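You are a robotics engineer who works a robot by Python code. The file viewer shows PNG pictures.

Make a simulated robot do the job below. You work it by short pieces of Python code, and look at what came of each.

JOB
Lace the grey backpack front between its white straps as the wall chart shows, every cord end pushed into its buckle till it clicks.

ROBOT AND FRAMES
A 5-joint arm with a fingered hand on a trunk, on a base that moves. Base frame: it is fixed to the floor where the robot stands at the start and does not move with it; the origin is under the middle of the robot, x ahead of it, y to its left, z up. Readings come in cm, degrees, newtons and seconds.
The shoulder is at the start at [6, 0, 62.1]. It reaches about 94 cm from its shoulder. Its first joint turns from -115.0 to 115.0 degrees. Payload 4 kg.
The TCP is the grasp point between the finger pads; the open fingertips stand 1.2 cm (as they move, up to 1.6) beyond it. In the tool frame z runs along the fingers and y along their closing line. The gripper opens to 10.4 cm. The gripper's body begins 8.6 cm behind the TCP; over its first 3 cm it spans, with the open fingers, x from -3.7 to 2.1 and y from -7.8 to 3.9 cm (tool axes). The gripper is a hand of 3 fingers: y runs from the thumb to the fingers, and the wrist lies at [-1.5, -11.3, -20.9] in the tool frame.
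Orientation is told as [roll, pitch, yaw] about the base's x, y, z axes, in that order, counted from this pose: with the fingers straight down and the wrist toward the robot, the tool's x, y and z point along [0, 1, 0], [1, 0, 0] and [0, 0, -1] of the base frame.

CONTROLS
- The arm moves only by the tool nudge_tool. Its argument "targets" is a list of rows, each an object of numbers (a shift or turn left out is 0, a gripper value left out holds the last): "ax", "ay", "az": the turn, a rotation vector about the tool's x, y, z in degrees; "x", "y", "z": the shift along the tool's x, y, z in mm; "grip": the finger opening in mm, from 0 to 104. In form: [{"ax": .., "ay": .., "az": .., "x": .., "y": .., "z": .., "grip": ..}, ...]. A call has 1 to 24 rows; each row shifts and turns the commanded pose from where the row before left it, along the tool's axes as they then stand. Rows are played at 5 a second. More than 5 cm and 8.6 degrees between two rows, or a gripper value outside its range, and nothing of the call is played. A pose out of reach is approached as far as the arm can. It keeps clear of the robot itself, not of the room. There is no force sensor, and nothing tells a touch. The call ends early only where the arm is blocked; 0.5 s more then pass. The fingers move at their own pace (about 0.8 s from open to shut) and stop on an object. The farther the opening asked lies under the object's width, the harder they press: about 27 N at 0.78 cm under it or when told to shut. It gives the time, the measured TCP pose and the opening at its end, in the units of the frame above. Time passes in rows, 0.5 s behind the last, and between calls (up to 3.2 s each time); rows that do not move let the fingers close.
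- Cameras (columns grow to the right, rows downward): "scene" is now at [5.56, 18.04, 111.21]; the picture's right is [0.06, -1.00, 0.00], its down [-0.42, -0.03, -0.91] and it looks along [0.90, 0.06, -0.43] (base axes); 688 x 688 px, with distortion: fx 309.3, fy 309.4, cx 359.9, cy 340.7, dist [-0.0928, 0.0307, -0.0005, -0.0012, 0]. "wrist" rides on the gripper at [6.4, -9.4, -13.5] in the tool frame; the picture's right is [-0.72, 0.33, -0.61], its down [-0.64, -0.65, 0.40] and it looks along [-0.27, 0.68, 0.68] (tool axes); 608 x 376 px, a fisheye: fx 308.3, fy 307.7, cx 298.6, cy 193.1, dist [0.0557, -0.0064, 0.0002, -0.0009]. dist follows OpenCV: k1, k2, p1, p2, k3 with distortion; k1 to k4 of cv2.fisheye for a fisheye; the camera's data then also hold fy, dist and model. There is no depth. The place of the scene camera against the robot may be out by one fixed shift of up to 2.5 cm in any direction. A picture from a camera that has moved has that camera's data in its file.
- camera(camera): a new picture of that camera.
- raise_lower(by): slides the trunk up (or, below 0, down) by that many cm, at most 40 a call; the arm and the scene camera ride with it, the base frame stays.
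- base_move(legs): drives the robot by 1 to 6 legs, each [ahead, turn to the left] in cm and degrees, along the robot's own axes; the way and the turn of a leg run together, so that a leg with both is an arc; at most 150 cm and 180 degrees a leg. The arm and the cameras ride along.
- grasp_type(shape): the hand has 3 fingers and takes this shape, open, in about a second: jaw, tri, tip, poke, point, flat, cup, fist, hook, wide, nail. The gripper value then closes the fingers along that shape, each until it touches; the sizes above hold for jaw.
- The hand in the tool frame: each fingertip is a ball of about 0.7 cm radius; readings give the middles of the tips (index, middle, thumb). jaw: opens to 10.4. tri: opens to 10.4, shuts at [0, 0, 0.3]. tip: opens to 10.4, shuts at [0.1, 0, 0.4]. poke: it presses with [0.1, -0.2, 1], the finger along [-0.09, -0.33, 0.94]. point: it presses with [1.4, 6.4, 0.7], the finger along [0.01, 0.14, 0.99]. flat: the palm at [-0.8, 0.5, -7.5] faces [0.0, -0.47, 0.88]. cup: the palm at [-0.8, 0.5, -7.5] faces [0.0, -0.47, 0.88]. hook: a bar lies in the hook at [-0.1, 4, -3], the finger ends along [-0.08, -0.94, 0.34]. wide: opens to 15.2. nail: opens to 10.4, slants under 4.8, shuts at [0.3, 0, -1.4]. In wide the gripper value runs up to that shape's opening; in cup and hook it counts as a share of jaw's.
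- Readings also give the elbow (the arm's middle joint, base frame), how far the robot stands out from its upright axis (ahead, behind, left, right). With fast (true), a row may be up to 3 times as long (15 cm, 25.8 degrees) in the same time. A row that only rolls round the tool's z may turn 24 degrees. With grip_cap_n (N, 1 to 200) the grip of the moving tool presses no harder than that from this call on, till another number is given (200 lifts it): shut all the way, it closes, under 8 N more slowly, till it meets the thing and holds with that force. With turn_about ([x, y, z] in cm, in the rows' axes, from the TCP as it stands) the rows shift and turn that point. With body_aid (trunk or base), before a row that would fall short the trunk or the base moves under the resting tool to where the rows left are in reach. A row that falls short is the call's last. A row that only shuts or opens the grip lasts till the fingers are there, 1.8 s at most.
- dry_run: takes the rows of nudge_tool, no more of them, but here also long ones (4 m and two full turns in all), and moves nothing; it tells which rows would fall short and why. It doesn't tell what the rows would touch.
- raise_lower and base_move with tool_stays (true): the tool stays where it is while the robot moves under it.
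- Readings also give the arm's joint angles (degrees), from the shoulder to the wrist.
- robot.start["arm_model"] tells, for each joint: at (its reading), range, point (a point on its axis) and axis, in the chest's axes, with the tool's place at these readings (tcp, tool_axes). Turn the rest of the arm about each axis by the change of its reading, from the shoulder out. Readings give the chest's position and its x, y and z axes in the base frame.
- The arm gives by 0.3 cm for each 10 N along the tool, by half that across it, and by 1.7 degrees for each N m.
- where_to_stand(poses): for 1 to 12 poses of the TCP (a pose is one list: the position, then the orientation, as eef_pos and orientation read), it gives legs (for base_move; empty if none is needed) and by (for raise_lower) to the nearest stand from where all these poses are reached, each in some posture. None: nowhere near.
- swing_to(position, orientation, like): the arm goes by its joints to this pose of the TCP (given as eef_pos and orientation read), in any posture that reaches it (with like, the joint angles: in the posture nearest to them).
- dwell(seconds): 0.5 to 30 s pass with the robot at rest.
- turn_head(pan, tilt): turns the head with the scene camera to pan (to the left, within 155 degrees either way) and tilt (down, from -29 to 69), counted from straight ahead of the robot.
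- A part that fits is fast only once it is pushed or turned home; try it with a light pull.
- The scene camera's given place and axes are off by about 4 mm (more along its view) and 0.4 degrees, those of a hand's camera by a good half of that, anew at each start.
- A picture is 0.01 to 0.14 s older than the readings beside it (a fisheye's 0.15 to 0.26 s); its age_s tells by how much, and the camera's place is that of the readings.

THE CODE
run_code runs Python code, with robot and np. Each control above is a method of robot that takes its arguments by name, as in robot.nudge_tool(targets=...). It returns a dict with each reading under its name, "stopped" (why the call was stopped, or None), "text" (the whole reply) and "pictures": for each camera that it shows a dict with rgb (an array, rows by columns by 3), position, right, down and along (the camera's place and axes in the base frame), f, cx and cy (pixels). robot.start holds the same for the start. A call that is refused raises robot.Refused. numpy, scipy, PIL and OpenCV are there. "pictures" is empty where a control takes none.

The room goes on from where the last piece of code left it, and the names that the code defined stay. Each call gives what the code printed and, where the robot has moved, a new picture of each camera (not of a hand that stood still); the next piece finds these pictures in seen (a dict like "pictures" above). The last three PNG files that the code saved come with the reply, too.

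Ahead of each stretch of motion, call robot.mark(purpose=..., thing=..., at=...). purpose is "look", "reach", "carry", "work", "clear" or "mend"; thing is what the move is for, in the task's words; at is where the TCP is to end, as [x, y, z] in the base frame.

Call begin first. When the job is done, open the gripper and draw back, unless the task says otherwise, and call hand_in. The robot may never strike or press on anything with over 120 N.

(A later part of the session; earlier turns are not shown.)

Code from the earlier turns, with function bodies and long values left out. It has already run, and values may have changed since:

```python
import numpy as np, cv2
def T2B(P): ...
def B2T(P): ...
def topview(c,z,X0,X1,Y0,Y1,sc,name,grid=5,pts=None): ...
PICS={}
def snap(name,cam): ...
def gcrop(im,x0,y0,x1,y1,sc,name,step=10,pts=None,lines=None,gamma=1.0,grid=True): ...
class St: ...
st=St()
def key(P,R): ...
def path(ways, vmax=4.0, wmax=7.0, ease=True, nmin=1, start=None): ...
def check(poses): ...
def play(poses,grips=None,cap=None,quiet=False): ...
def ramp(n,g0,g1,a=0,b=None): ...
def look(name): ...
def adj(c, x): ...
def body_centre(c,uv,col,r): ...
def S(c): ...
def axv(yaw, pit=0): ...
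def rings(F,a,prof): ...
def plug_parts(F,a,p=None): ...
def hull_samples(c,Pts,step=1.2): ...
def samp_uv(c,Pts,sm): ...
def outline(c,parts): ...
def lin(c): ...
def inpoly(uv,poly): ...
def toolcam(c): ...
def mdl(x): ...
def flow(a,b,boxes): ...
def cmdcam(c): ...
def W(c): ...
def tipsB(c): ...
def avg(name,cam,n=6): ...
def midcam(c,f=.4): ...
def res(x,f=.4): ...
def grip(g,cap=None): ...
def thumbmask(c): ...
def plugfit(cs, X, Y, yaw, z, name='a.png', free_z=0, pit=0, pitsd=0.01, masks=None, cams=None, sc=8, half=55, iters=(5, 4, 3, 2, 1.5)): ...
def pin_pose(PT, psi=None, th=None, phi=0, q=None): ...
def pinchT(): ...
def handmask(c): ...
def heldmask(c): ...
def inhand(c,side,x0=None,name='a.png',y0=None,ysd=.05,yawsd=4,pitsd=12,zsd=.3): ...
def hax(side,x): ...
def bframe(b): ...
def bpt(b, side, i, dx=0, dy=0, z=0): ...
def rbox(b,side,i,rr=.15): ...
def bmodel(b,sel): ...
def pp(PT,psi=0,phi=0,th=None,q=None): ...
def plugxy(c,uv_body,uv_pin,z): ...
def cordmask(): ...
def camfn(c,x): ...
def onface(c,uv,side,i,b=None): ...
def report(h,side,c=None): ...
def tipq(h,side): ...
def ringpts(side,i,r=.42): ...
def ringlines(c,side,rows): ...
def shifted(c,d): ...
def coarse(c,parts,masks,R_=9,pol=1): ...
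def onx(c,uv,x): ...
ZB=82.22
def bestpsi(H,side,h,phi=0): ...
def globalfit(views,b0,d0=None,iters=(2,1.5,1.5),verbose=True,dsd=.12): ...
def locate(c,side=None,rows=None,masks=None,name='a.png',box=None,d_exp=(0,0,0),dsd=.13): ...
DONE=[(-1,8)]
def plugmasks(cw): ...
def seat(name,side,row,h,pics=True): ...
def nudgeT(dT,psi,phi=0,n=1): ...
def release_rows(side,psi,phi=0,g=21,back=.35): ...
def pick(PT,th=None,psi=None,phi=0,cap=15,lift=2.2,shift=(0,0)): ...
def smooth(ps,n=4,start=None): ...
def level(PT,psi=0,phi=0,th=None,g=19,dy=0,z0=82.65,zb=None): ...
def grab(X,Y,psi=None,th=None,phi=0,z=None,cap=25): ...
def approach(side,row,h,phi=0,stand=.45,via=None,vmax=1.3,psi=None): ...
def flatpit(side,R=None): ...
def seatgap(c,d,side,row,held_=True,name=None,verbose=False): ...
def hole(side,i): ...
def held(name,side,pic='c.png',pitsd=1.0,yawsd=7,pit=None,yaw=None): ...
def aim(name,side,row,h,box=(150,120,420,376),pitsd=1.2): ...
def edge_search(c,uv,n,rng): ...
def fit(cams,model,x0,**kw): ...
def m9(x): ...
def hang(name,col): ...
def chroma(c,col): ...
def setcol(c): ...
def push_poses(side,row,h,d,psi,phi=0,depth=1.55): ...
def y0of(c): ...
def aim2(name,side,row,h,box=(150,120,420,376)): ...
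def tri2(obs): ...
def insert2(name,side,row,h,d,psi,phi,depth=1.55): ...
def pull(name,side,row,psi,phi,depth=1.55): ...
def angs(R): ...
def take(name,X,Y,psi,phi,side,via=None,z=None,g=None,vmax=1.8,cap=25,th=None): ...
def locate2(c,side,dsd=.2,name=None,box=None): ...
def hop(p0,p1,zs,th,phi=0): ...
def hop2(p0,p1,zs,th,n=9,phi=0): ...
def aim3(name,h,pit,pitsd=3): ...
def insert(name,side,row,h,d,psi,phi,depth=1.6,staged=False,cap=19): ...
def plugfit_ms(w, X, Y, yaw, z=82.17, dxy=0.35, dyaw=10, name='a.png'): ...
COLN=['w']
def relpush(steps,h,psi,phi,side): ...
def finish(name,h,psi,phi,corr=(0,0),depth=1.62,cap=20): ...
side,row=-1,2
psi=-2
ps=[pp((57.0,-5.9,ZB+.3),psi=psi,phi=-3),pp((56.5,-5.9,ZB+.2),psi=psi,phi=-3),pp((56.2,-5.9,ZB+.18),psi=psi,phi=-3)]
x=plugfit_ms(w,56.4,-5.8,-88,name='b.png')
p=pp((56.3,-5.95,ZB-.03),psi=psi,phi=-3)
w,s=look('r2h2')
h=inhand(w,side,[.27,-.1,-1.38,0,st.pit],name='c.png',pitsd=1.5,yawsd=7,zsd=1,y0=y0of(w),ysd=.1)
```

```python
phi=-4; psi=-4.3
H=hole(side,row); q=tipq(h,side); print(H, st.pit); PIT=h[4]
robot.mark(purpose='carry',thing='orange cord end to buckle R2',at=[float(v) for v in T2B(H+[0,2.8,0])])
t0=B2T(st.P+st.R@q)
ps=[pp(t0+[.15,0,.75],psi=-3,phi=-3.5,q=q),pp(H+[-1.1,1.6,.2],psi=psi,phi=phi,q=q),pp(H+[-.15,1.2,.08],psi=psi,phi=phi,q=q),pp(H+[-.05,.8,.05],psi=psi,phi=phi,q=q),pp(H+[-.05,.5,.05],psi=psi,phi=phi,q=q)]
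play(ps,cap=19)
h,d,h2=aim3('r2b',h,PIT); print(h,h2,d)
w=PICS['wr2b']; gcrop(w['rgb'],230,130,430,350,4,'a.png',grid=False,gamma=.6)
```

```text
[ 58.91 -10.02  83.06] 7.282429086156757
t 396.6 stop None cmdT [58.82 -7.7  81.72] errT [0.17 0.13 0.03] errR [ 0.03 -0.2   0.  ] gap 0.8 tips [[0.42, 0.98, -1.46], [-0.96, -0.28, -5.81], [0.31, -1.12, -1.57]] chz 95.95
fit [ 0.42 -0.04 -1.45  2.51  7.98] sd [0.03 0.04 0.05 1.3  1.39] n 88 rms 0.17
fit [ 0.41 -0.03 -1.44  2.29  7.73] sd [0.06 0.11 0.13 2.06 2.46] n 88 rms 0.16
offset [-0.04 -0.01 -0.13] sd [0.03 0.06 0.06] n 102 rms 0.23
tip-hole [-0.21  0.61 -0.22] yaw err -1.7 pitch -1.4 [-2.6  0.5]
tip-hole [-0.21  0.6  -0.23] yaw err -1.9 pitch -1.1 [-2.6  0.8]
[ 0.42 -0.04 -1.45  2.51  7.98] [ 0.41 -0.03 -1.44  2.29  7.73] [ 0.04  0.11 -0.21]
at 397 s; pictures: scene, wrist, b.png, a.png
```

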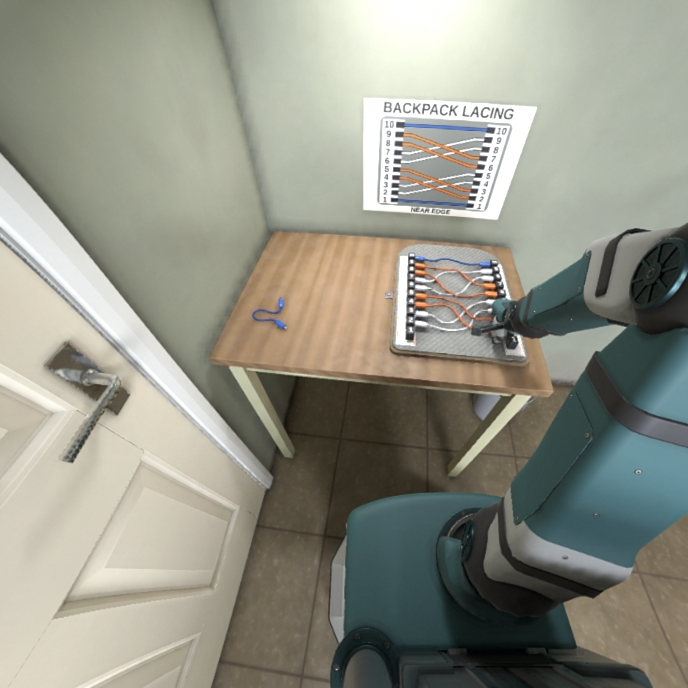

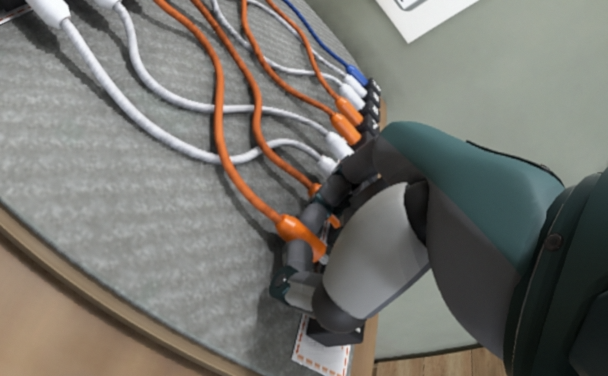

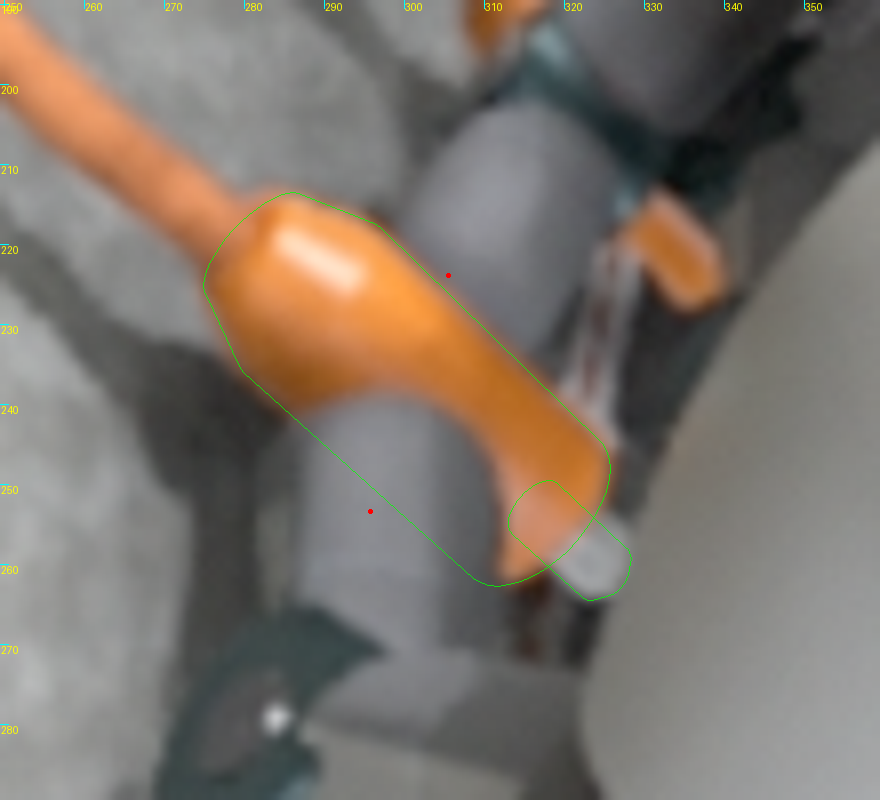

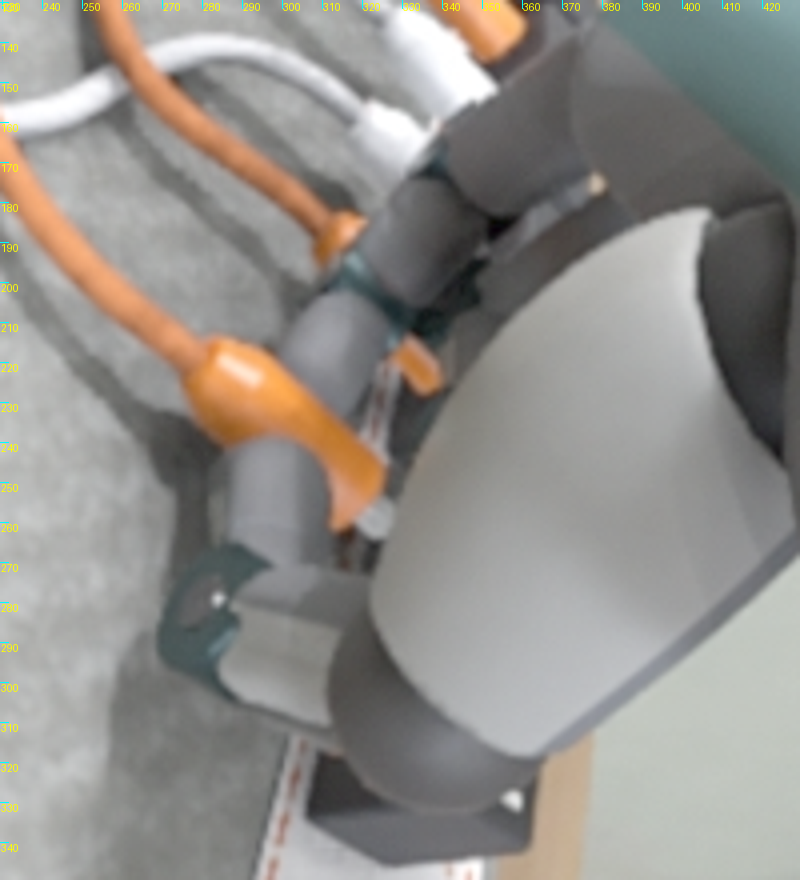

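```python
psi=-2.8
robot.mark(purpose='work',thing='orange cord end into buckle R2',at=[float(v) for v in T2B(H+[0,1.0,0])])
play(relpush([[.2,-.2,.18],[.2,-.36,.18]],h,psi,phi,side),cap=20)
h,d,h2=aim3('r2c',h,h[4]); print(h,h2,d)
w=PICS['wr2c']; d_=locate2(w,side,name='a.png')
print([ (k,np.round(PICS[k]['tips'][1],1)) for k in PICS if k.startswith(('wr3','wr4','wr5')) and 'tips' in PICS[k]])
```

```text
t 397.3 stop None cmdT [58.98 -8.09 81.85] errT [-0.02  0.2   0.03] errR [ 0.02 -0.    0.2 ] gap 0.77 tips [[0.42, 0.98, -1.46], [-0.96, -0.28, -5.81], [0.24, -1.2, -1.61]] chz 95.95
fit [ 0.43 -0.06 -1.46  3.02  7.48] sd [0.03 0.04 0.05 1.48 1.48] n 90 rms 0.27
fit [ 0.4  -0.   -1.39  2.25  6.27] sd [0.06 0.11 0.13 2.2  2.64] n 90 rms 0.28
offset [-0.03 -0.01 -0.12] sd [0.03 0.06 0.05] n 110 rms 0.27
tip-hole [-0.1   0.32 -0.01] yaw err 0.2 pitch 0.6 [-3.2  0.6]
tip-hole [-0.08  0.28 -0.02] yaw err -0.7 pitch 1.8 [-3.2  2. ]
[ 0.43 -0.06 -1.46  3.02  7.48] [ 0.4  -0.   -1.39  2.25  6.27] [-0.05  0.16 -0.2 ]
offset [-0.03 -0.01 -0.12] sd [0.03 0.06 0.05] n 110 rms 0.27
[('wr5v', array([-0.9, -0.4, -4.6])), ('wr5h', array([-0.9, -0.3, -5.7])), ('wr5b', array([-0.9, -0.2, -5.9])), ('wr5ia', array([-0.9, -0.2, -5.9])), ('wr5ib', array([-0.9, -0.2, -5.9])), ('wr4b', array([-0.9, -0.3, -5.9])), ('wr4im', array([-0.9, -0.3, -5.9])), ('wr4ia', array([-0.9, -0.3, -5.9])), ('wr4ib', array([-0.9, -0.1, -5.9])), ('wr3b', array([-0.8, -0.2, -6. ])), ('wr3ia', array([-0.8, -0.2, -6. ])), ('wr3ib', array([-0.8, -0.2, -6. ]))]
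at 397 s; pictures: scene, wrist, b.png, a.png
```

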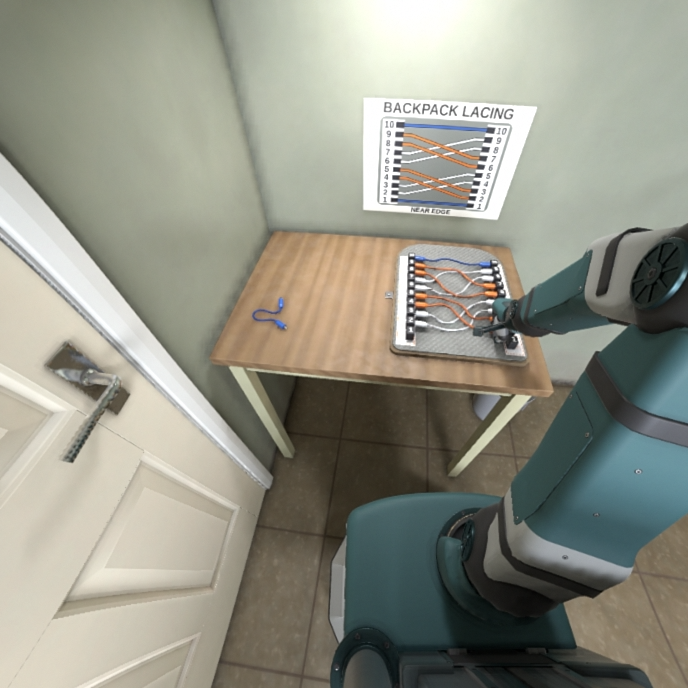

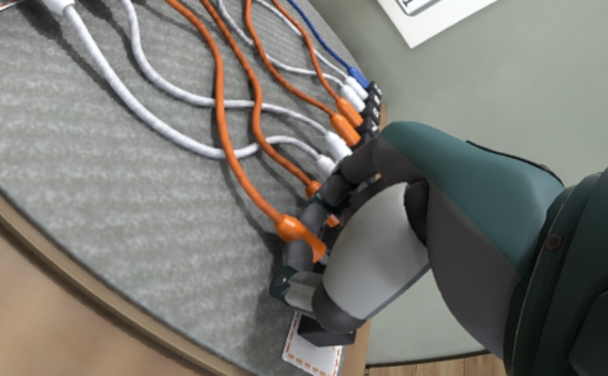

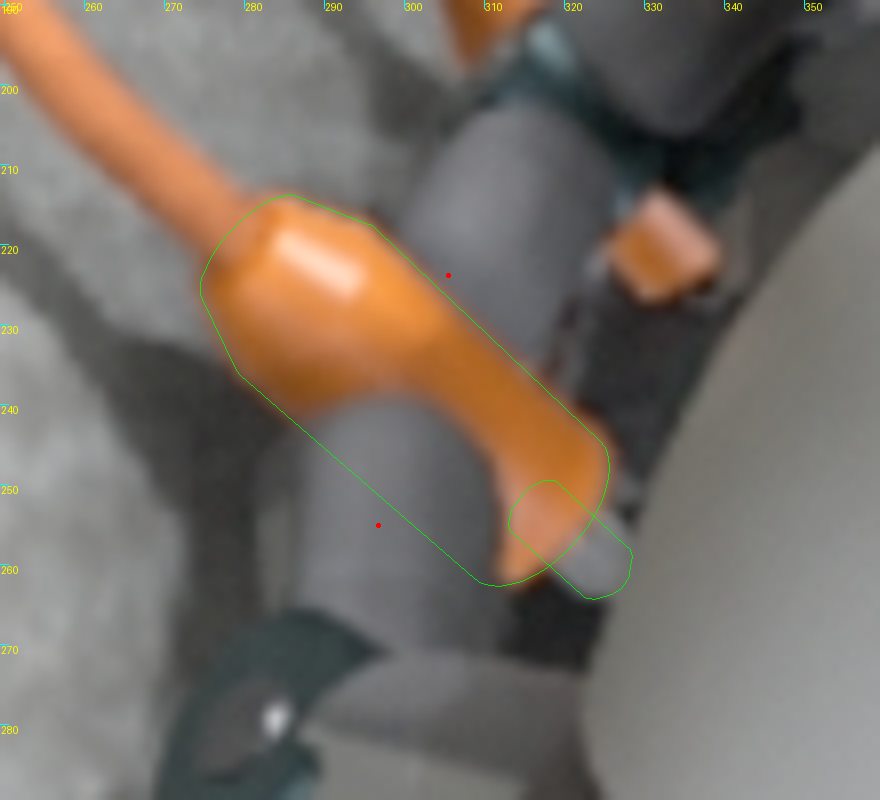

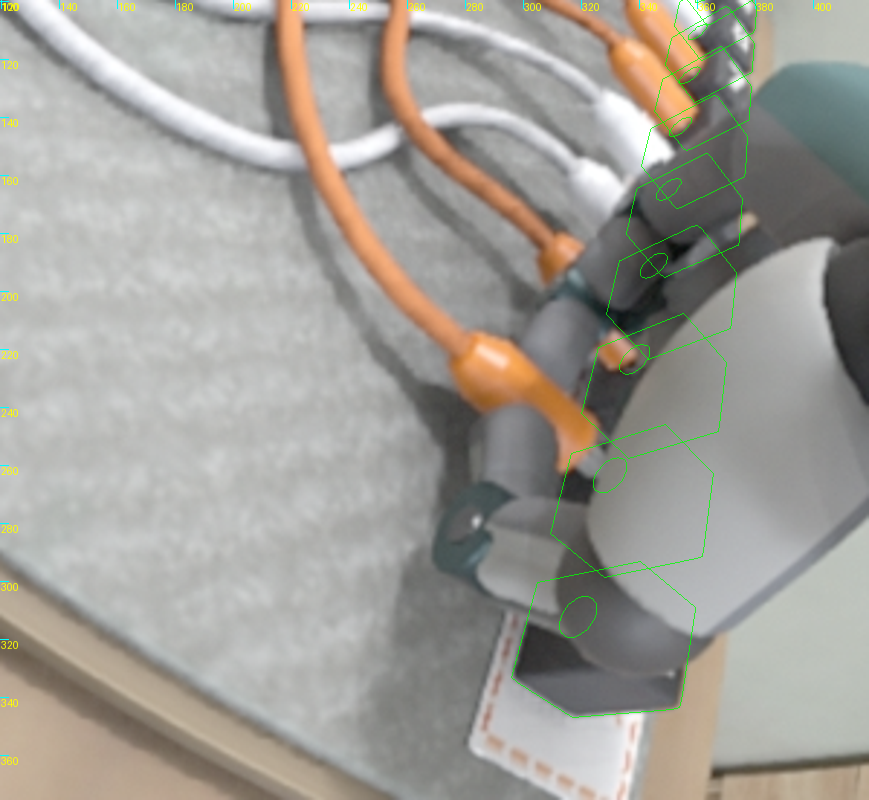

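```python
ok=finish('r2i',h,psi,phi,corr=(.07,0.0),depth=1.62,cap=20); print(ok)
```

```text
t 398.4 stop None cmdT [59.05 -9.08 81.83] errT [0.02 0.42 0.14] errR [-0.12 -0.39  0.39] gap 0.78 tips [[0.35, 0.94, -1.32], [-0.96, -0.28, -5.81], [0.24, -1.2, -1.61]] chz 95.97
fit [ 0.42 -0.08 -1.43  4.18  6.09] sd [0.03 0.04 0.05 1.36 1.47] n 90 rms 0.28
offset [-0.06 -0.02 -0.12] sd [0.04 0.08 0.08] n 106 rms 0.23
half way: tip [ 0.   -0.46  0.04] slip -0.01
t 399.5 stop None cmdT [59.05 -9.91 81.82] errT [-0.02  0.76  0.2 ] errR [-0.56 -0.38  0.86] gap 0.77 tips [[0.52, 0.88, -1.38], [-0.96, -0.28, -5.81], [0.24, -1.2, -1.61]] chz 96.03
offset [ 0.   -0.18 -0.17] sd [0.04 0.07 0.08] n 104 rms 0.37
pushed: gap [-0.05 -0.11 -0.11] d [-0.01  0.51 -0.25]
t 400.5 stop None cmdT [59.05 -8.77 81.82] errT [-0.01 -0.04  0.1 ] errR [ 0.18 -0.71 -0.08] gap 0.76 tips [[0.31, 0.87, -1.44], [-0.96, -0.28, -5.81], [0.05, -1.3, -1.65]] chz 95.97
offset [-0.13 -0.21 -0.14] sd [0.05 0.1  0.11] n 101 rms 0.22
pulled: gap [-0.05 -0.16 -0.13] hand held back by 0.21
True
at 401 s; pictures: scene, wrist, c.png, a.png, b.png
```

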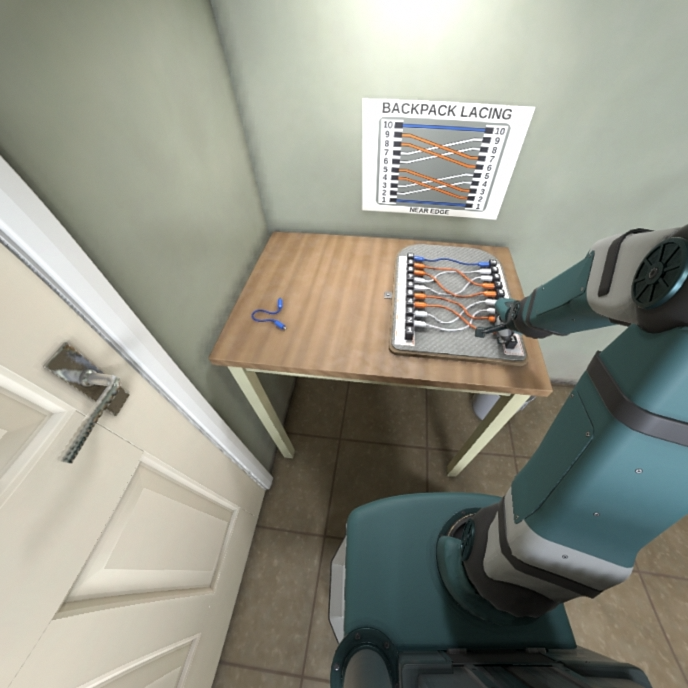

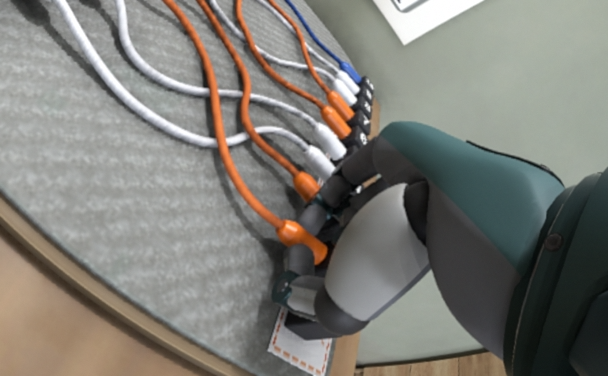

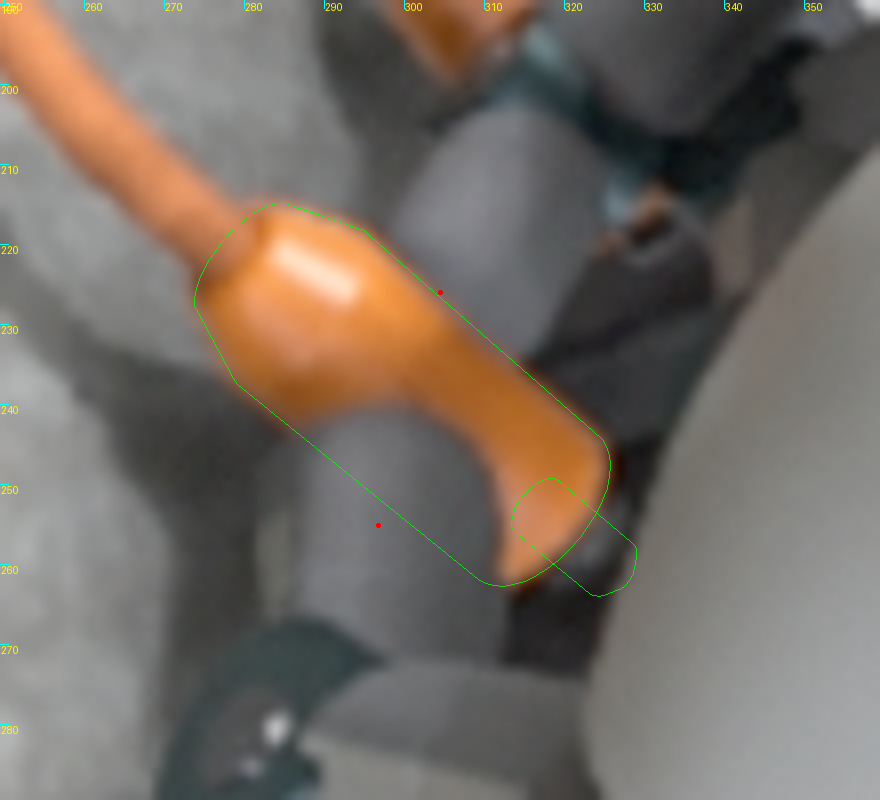

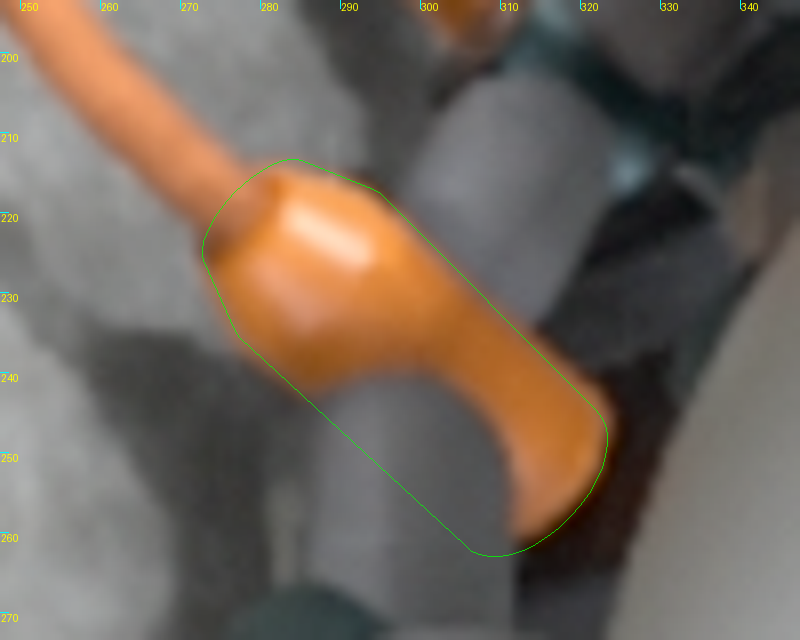

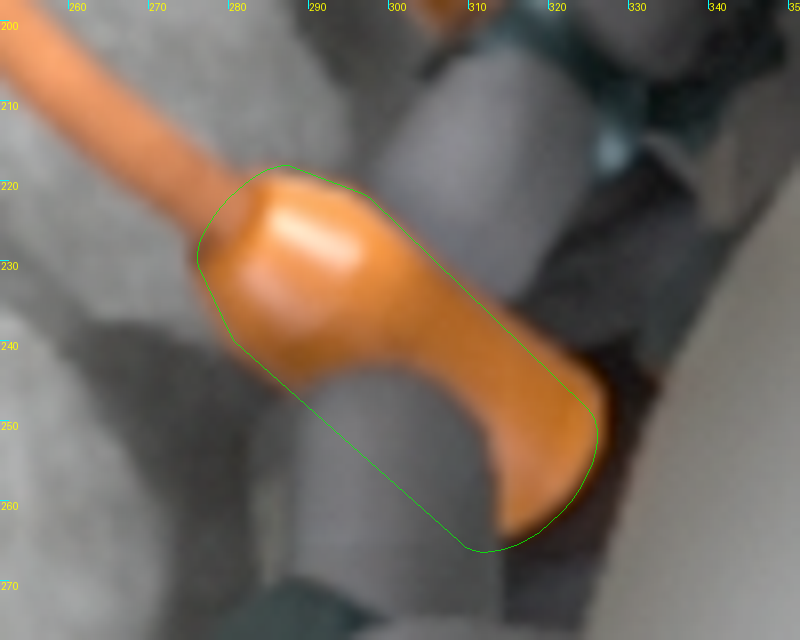

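```python
DONE.append('R2') if isinstance(DONE,list) else DONE.add('R2'); print(DONE)
setcol('b'); COLN[0]='b'
ss=[snap('sb%d'%i,'scene') for i in range(4)]
s=dict(ss[0]); s['rgb']=np.mean([c['rgb'].astype(float) for c in ss],0).astype(np.uint8)
topview(S(s),80.5,48,74,38,64,36,'a.png',grid=2)
x1=plugfit([s],64.3,47.5,12,80.56,name='b.png'); x2=plugfit([s],56.5,45.3,-128,80.56,name='c.png'); print(x1,x2)
for nm,(X,Y) in dict(P1=x1[:2],P2=x2[:2]).items():
    print(nm,[(th,round(angs(pp((X,Y,80.6),th=th,phi=-1)[1])[2],1)) for th in (-30,-20,-14,-7,0,7,14,20,30)])
print([(th,round(angs(pp((55.6,9,83.1),th=th,phi=-4)[1])[2],1),round(angs(pp((55.6,-7,83.1),th=th,phi=-4)[1])[2],1)) for th in (-14,-7,0,7,14)])
```

```text
[(-1, 8), (1, 6), (1, 7), (-1, 9), (1, 8), (-1, 7), (-1, 6), (1, 9), (1, 10), (-1, 10), (-1, 5), (-1, 4), (-1, 3), (1, 5), (1, 4), (1, 3), (1, 2), 'R2']
fit [64.13 47.4  16.04 80.56 -0.  ] sd [0.17 0.08 4.09 0.   0.01] n 22 rms 0.19
fit [  56.89   45.53 -123.6    80.56    0.  ] sd [0.1  0.13 3.85 0.   0.01] n 26 rms 0.23
[64.13 47.4  16.04 80.56 -0.  ] [  56.89   45.53 -123.6    80.56    0.  ]
P1 [(-30, np.float64(74.4)), (-20, np.float64(64.9)), (-14, np.float64(58.1)), (-7, np.float64(49.3)), (0, np.float64(40.0)), (7, np.float64(30.7)), (14, np.float64(22.0)), (20, np.float64(15.4)), (30, np.float64(6.3))]
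P2 [(-30, np.float64(77.6)), (-20, np.float64(68.0)), (-14, np.float64(61.2)), (-7, np.float64(52.3)), (0, np.float64(42.9)), (7, np.float64(33.6)), (14, np.float64(24.9)), (20, np.float64(18.2)), (30, np.float64(9.1))]
[(-14, np.float64(24.5), np.float64(3.7)), (-7, np.float64(16.2), np.float64(-4.6)), (0, np.float64(7.6), np.float64(-13.2)), (7, np.float64(-1.0), np.float64(-21.8)), (14, np.float64(-9.0), np.float64(-29.8))]
at 401 s; pictures: a.png, b.png, c.png
```

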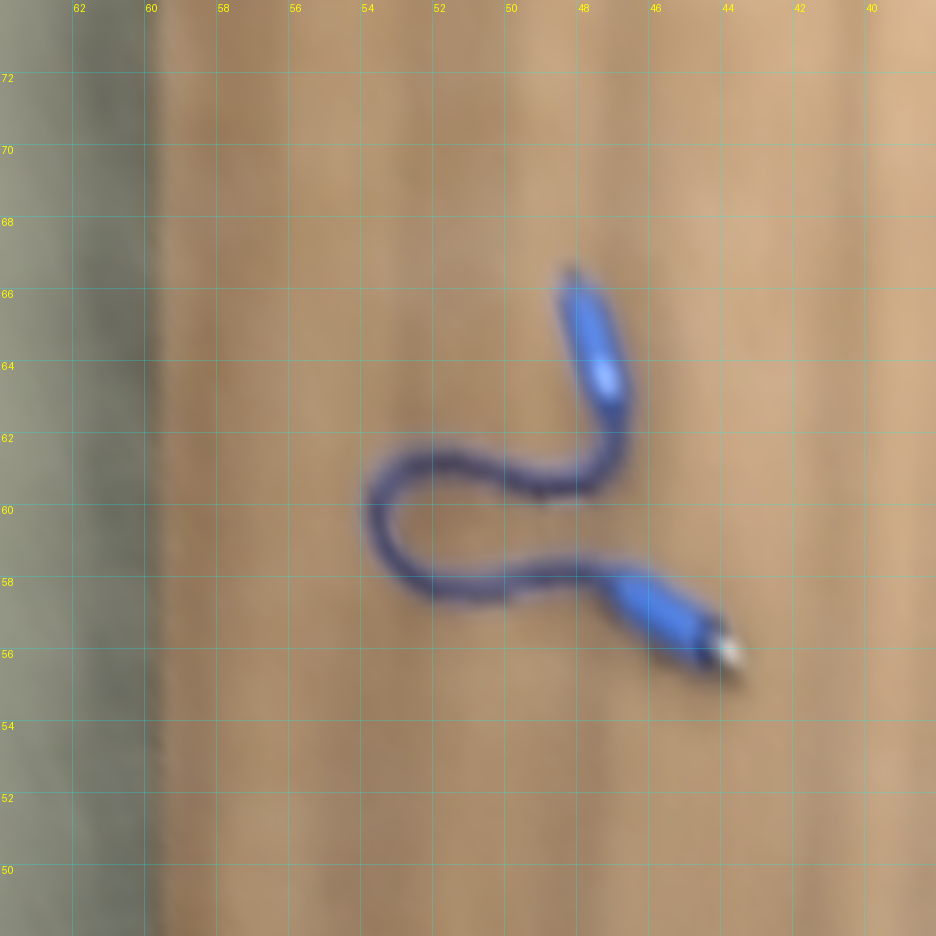

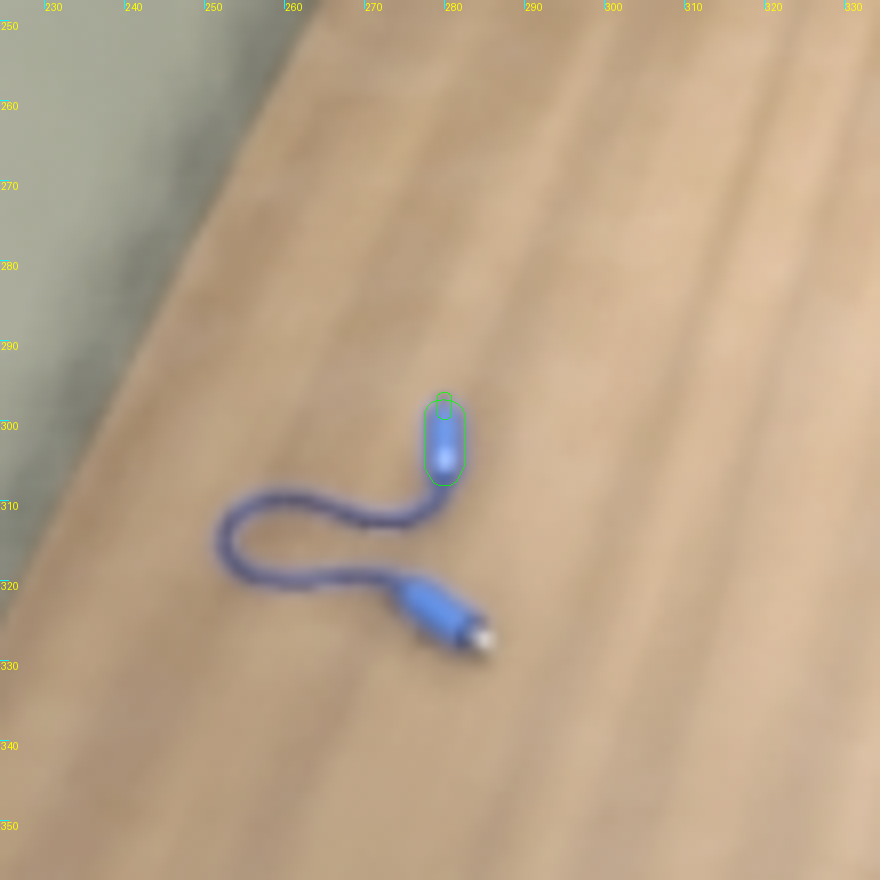

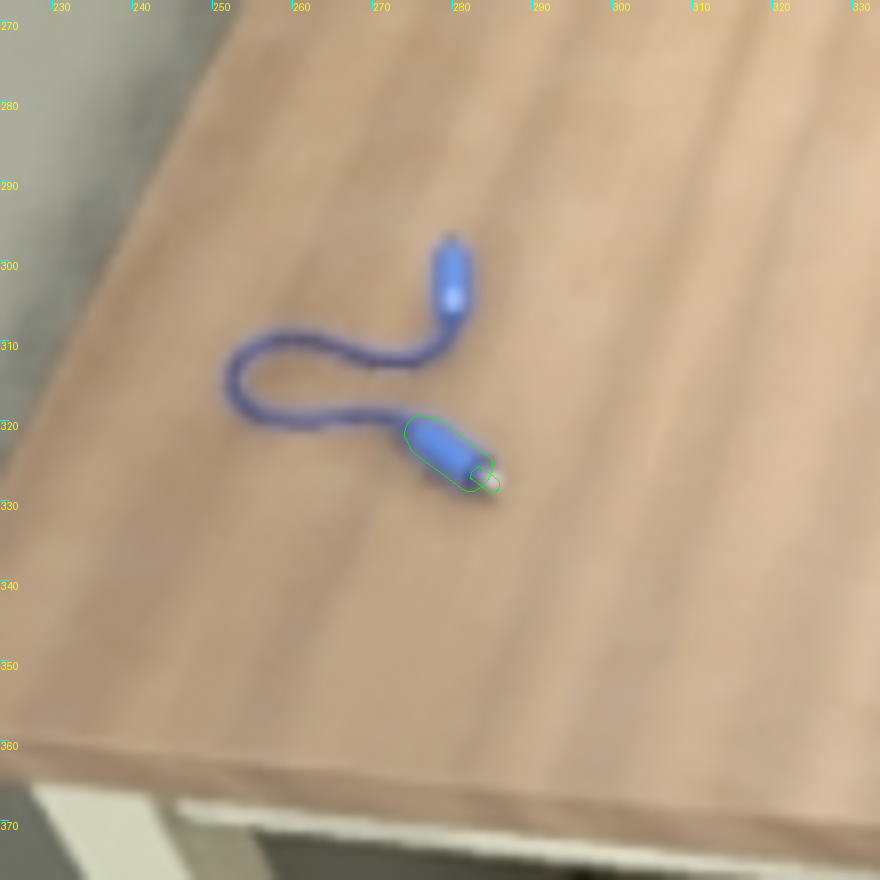

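```python
DONE[-1]=(-1,2)
ps,gs,p0=release_rows(side,psi,phi,g=19)
robot.mark(purpose='clear',thing='orange cord end in buckle R2',at=[float(v) for v in T2B(p0+[0,0,2.2])])
up=[pp(p0+[0,.1,1.1],psi=psi,phi=phi),pp(p0+[0,.5,2.4],psi=psi,phi=phi)]
play(ps+up,gs+[None,None],cap=18)
w,s=look('r2z'); gcrop(w['rgb'],200,130,420,350,4,'a.png',grid=False,gamma=.6)
psi=68; phi=-1
tgt=(64.1,47.4,83.9)
robot.mark(purpose='reach',thing='far plug of the last blue cord',at=[float(v) for v in T2B(tgt)])
ps=path([pp((59.4,-2,88.2),th=-8,phi=-2),pp((61.5,22,89),th=-14,phi=-1),pp((63.7,43,86.3),th=-22,phi=-1),pp(tgt,psi=psi,phi=phi)],vmax=4.2)
print(len(ps)); play(ps,ramp(len(ps),19,31,a=2,b=8))
w,s=look('bbv'); x=plugfit_ms(w,64.13,47.4,16,z=80.56,name='b.png'); print(x,angs(st.R))
```

```text
t 402.3 stop None cmdT [59.05 -8.62 84.21] errT [ 0.17 -0.1  -0.27] errR [ 0.08 -0.   -0.09] gap 2.1 tips [[0.17, 1.82, -1.37], [-0.81, -0.39, -5.2], [0.01, -1.74, -1.58]] chz 96.07
15
t 406.0 stop None cmdT [64.87 47.24 82.73] errT [0.3  0.   0.05] errR [ 0.16 -0.14 -0.2 ] gap 3.1 tips [[0.23, 2.32, -1.32], [-0.9, -0.45, -4.74], [0.2, -2.27, -1.53]] chz 96.08
fit [63.89 47.44 16.6  80.56 -0.  ] sd [0.02 0.01 0.59 0.   0.01] n 92 rms 0.39
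[63.89 47.44 16.6  80.56 -0.  ] (np.float64(-22.529180192643143), np.float64(1.0000000000000324), np.float64(67.58514389130553))
at 406 s; pictures: scene, wrist, a.png, b.png
```

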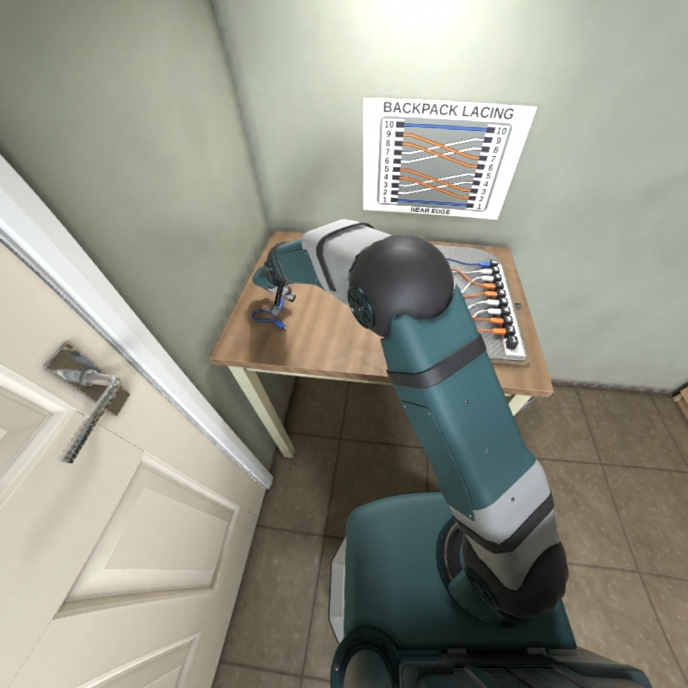

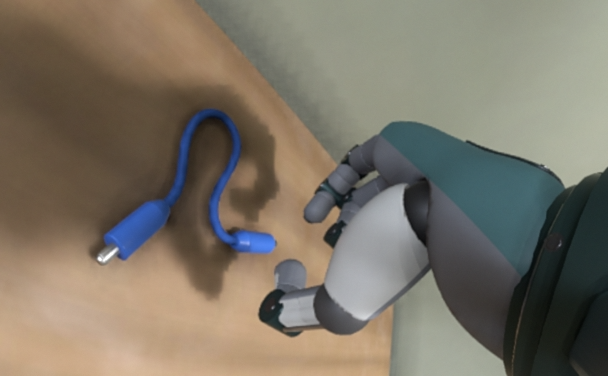

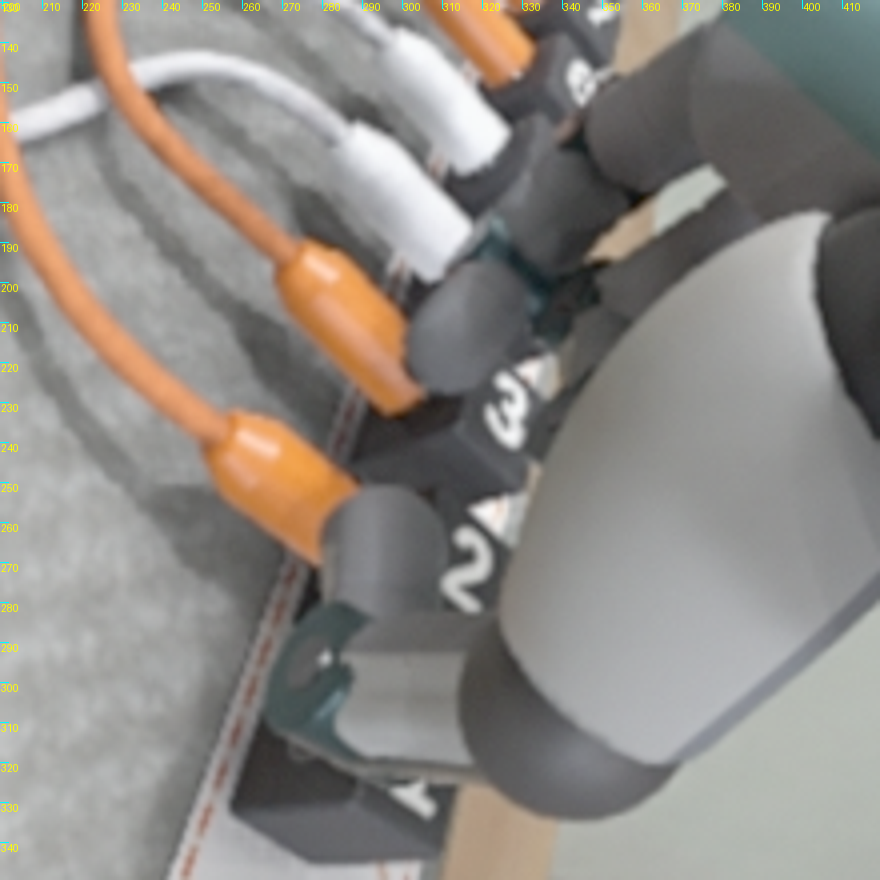

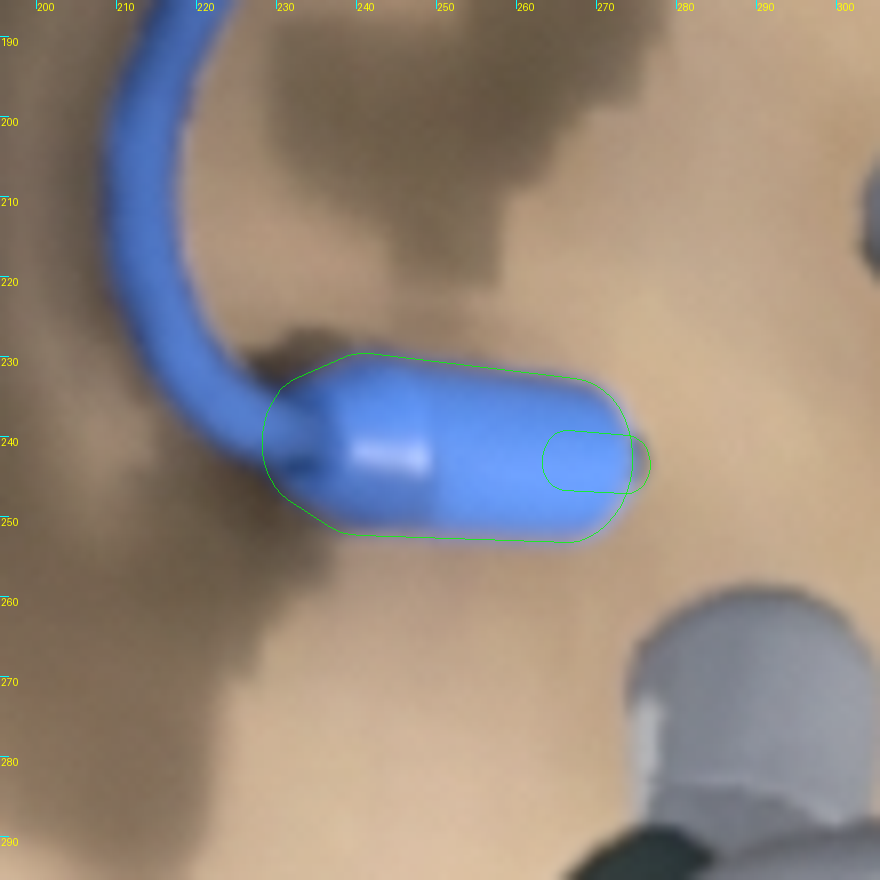

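```python
side,row=-1,1
robot.mark(purpose='reach',thing='far plug of the last blue cord',at=[float(v) for v in T2B([63.85,47.44,80.6])])
c=(63.87,47.44)
ps=path([pp((*c,80.72),psi=68,phi=-1)],vmax=1.6)
n=len(ps)
ps+=[pp((*c,80.72),psi=68,phi=-1),pp((*c,80.75),psi=66,phi=-1),pp((*c,80.8),psi=61,phi=-1),pp((*c,80.8),psi=55,phi=-1),pp((*c,80.78),psi=49.5,phi=-1.5)]
play(ps,[None]*n+[21,15,14.5,14.5,14.5],cap=12)
psi=49.5
w,s=look('bbl'); x=plugfit_ms(w,63.9,47.4,-30,z=80.56,name='b.png'); print(x,angs(st.R))
```

```text
t 408.6 stop None cmdT [64.29 47.28 79.45] errT [ 0.31 -0.06 -0.05] errR [-0.07 -0.08 -0.2 ] gap 1.54 tips [[0.24, 1.47, -1.34], [-0.9, -0.45, -4.74], [0.28, -1.55, -1.44]] chz 96.07
fit [ 64.47  47.4  -22.59  80.56  -0.  ] sd [0.02 0.01 0.59 0.   0.01] n 58 rms 0.34
[ 64.47  47.4  -22.59  80.56  -0.  ] (np.float64(-6.996226052198742), np.float64(1.5), np.float64(49.31588106598818))
at 409 s; pictures: scene, wrist, b.png
```

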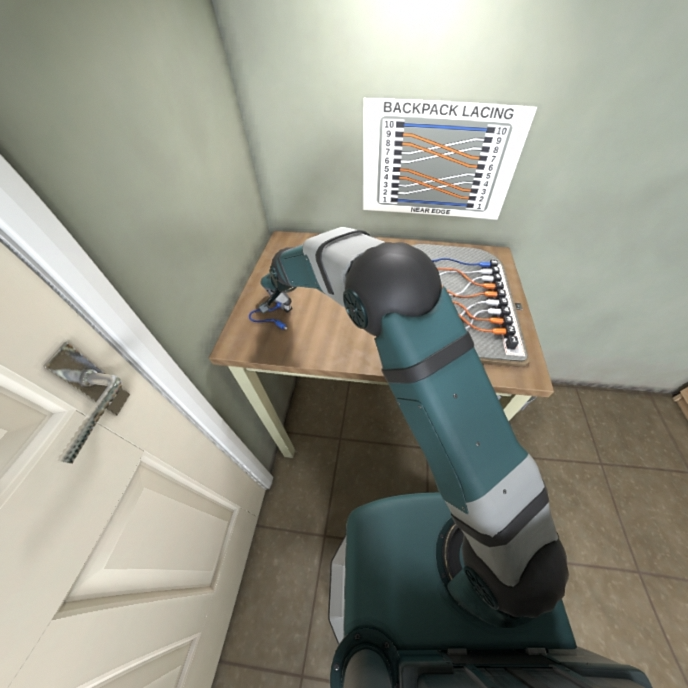

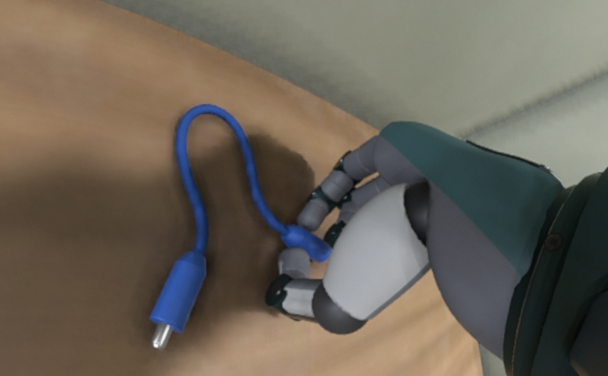

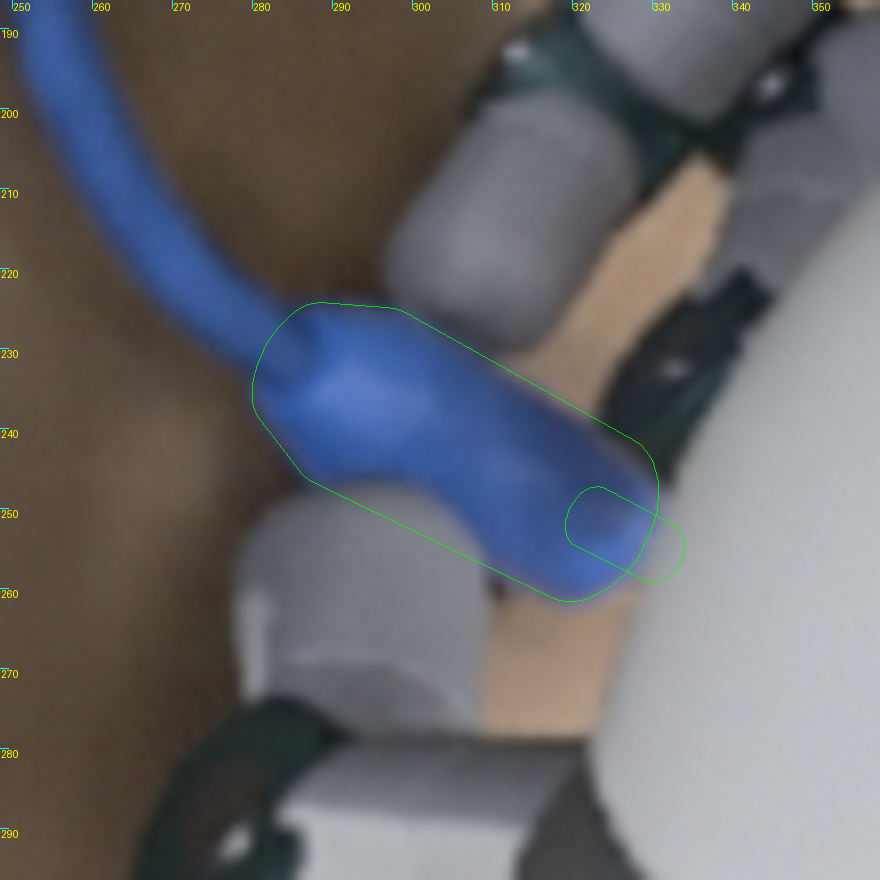

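```python
robot.mark(purpose='reach',thing='far plug of the last blue cord',at=[float(v) for v in T2B([64.25,47.2,80.6])])
psi=48
ps=[pp((64.15,47.2,80.75),psi=43.5,phi=-2),pp((64.25,47.2,80.66),psi=44,phi=-2),pp((64.25,47.2,80.59),psi=psi,phi=-2)]
play(ps+[ps[-1]]*3,[None,None,None,0,0,0],cap=17)
w,s=look('bbh'); st.pit=flatpit(side)
h=inhand(w,side,[.27,-.1,-1.38,3,st.pit],name='c.png',pitsd=1.5,yawsd=7,zsd=1,y0=y0of(w),ysd=.1); report(h,side); print(h,st.pit, bestpsi(hole(side,row),side,h,-4))
```

```text
t 410.7 stop None cmdT [64.66 47.05 79.25] errT [ 0.17 -0.09  0.12] errR [ 0.22 -0.2  -0.2 ] gap 0.93 tips [[0.4, 1.08, -1.44], [-0.9, -0.43, -5.27], [0.35, -1.14, -1.67]] chz 96.08
fit [ 0.34  0.15 -1.26  8.35  7.5 ] sd [0.04 0.07 0.08 1.04 1.14] n 87 rms 0.28
centre [64.39 47.45 80.47] yaw -33.7 pitch -1.1 tip [66.39 46.11 80.43]
[ 0.34  0.15 -1.26  8.35  7.5 ] 6.196539790432783 (np.float64(-6.982227952237446), np.float64(1.9930949750764912))
at 411 s; pictures: scene, wrist, c.png
```

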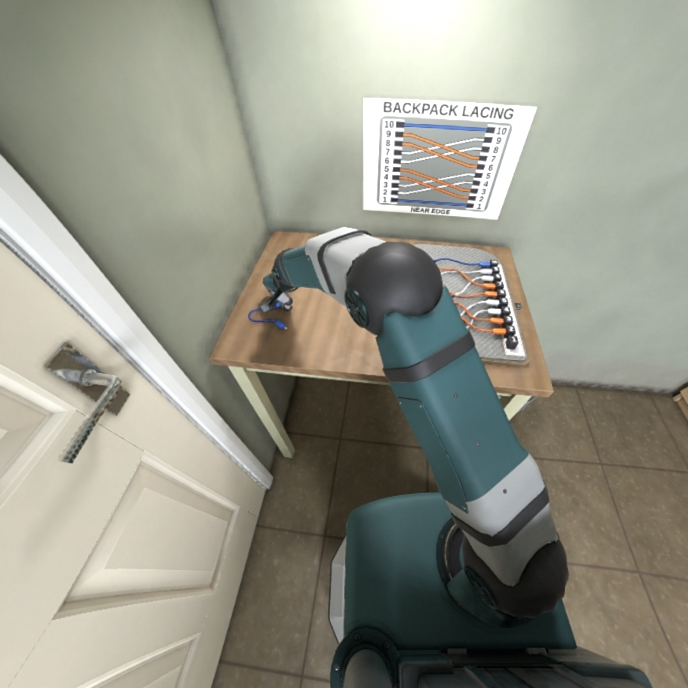

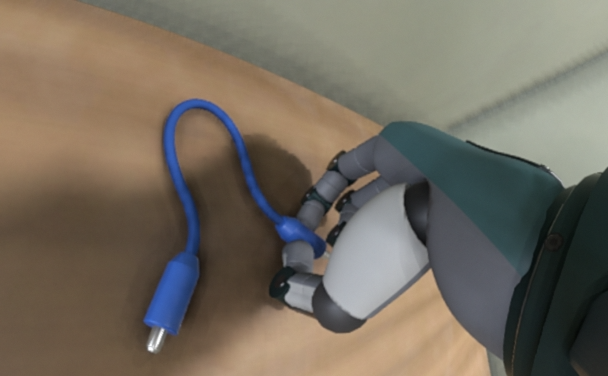

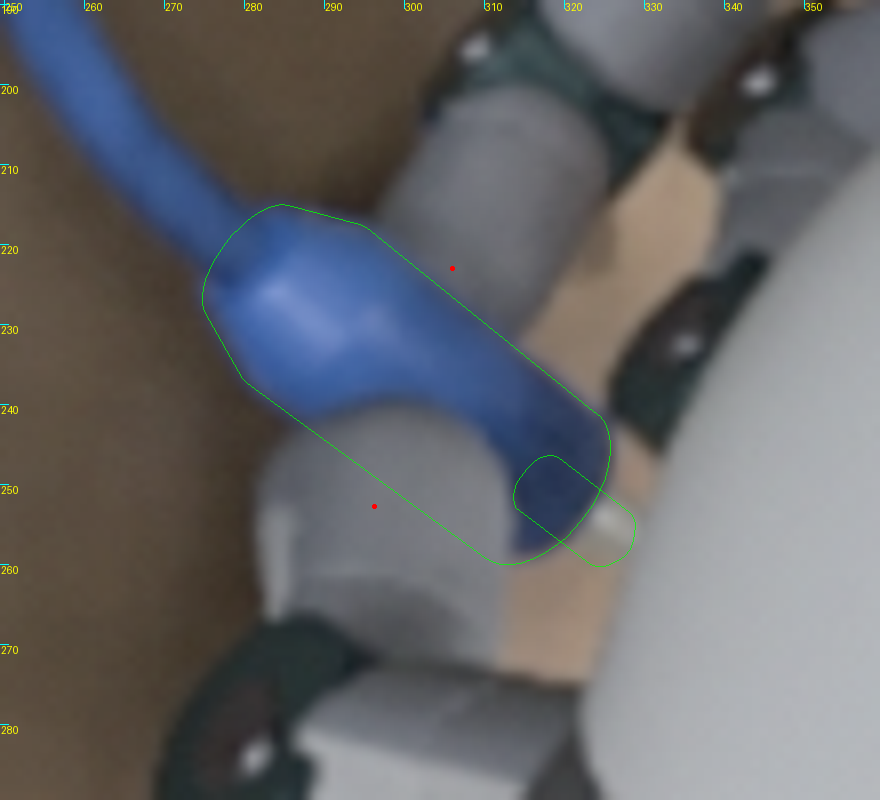

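```python
HB=h.copy()
robot.mark(purpose='carry',thing='last blue cord to the near row',at=[float(v) for v in T2B([55.2,19.5,101.6])])
ps=path([pp((63.6,46.4,84),th=-6.5,phi=-1),pp((60.5,42,92.5),th=-6.5,phi=0),pp((56.6,32,98),th=-6.5,phi=0),pp((55.2,20.2,99.4),th=-6.5,phi=0)],vmax=3.0)
ps+=[pp((55.2,19.6,z),th=-6.5,phi=0) for z in (99.9,100.4,100.8)]
print(len(ps), check([pp((55,y,107),th=-6.5) for y in (19,7)]))
play(ps,cap=18)
w,s=look('bbd')
gcrop(s['rgb'],300,250,460,410,6,'a.png',grid=False)
```

```text
17 True
t 414.6 stop None cmdT [55.51 19.3  99.46] errT [ 0.2  -0.05 -0.01] errR [ 0.29 -0.3  -0.3 ] gap 0.86 tips [[0.28, 1.09, -1.36], [-0.93, -0.26, -5.83], [0.35, -1.14, -1.67]] chz 96.08
at 415 s; pictures: scene, wrist, a.png
```

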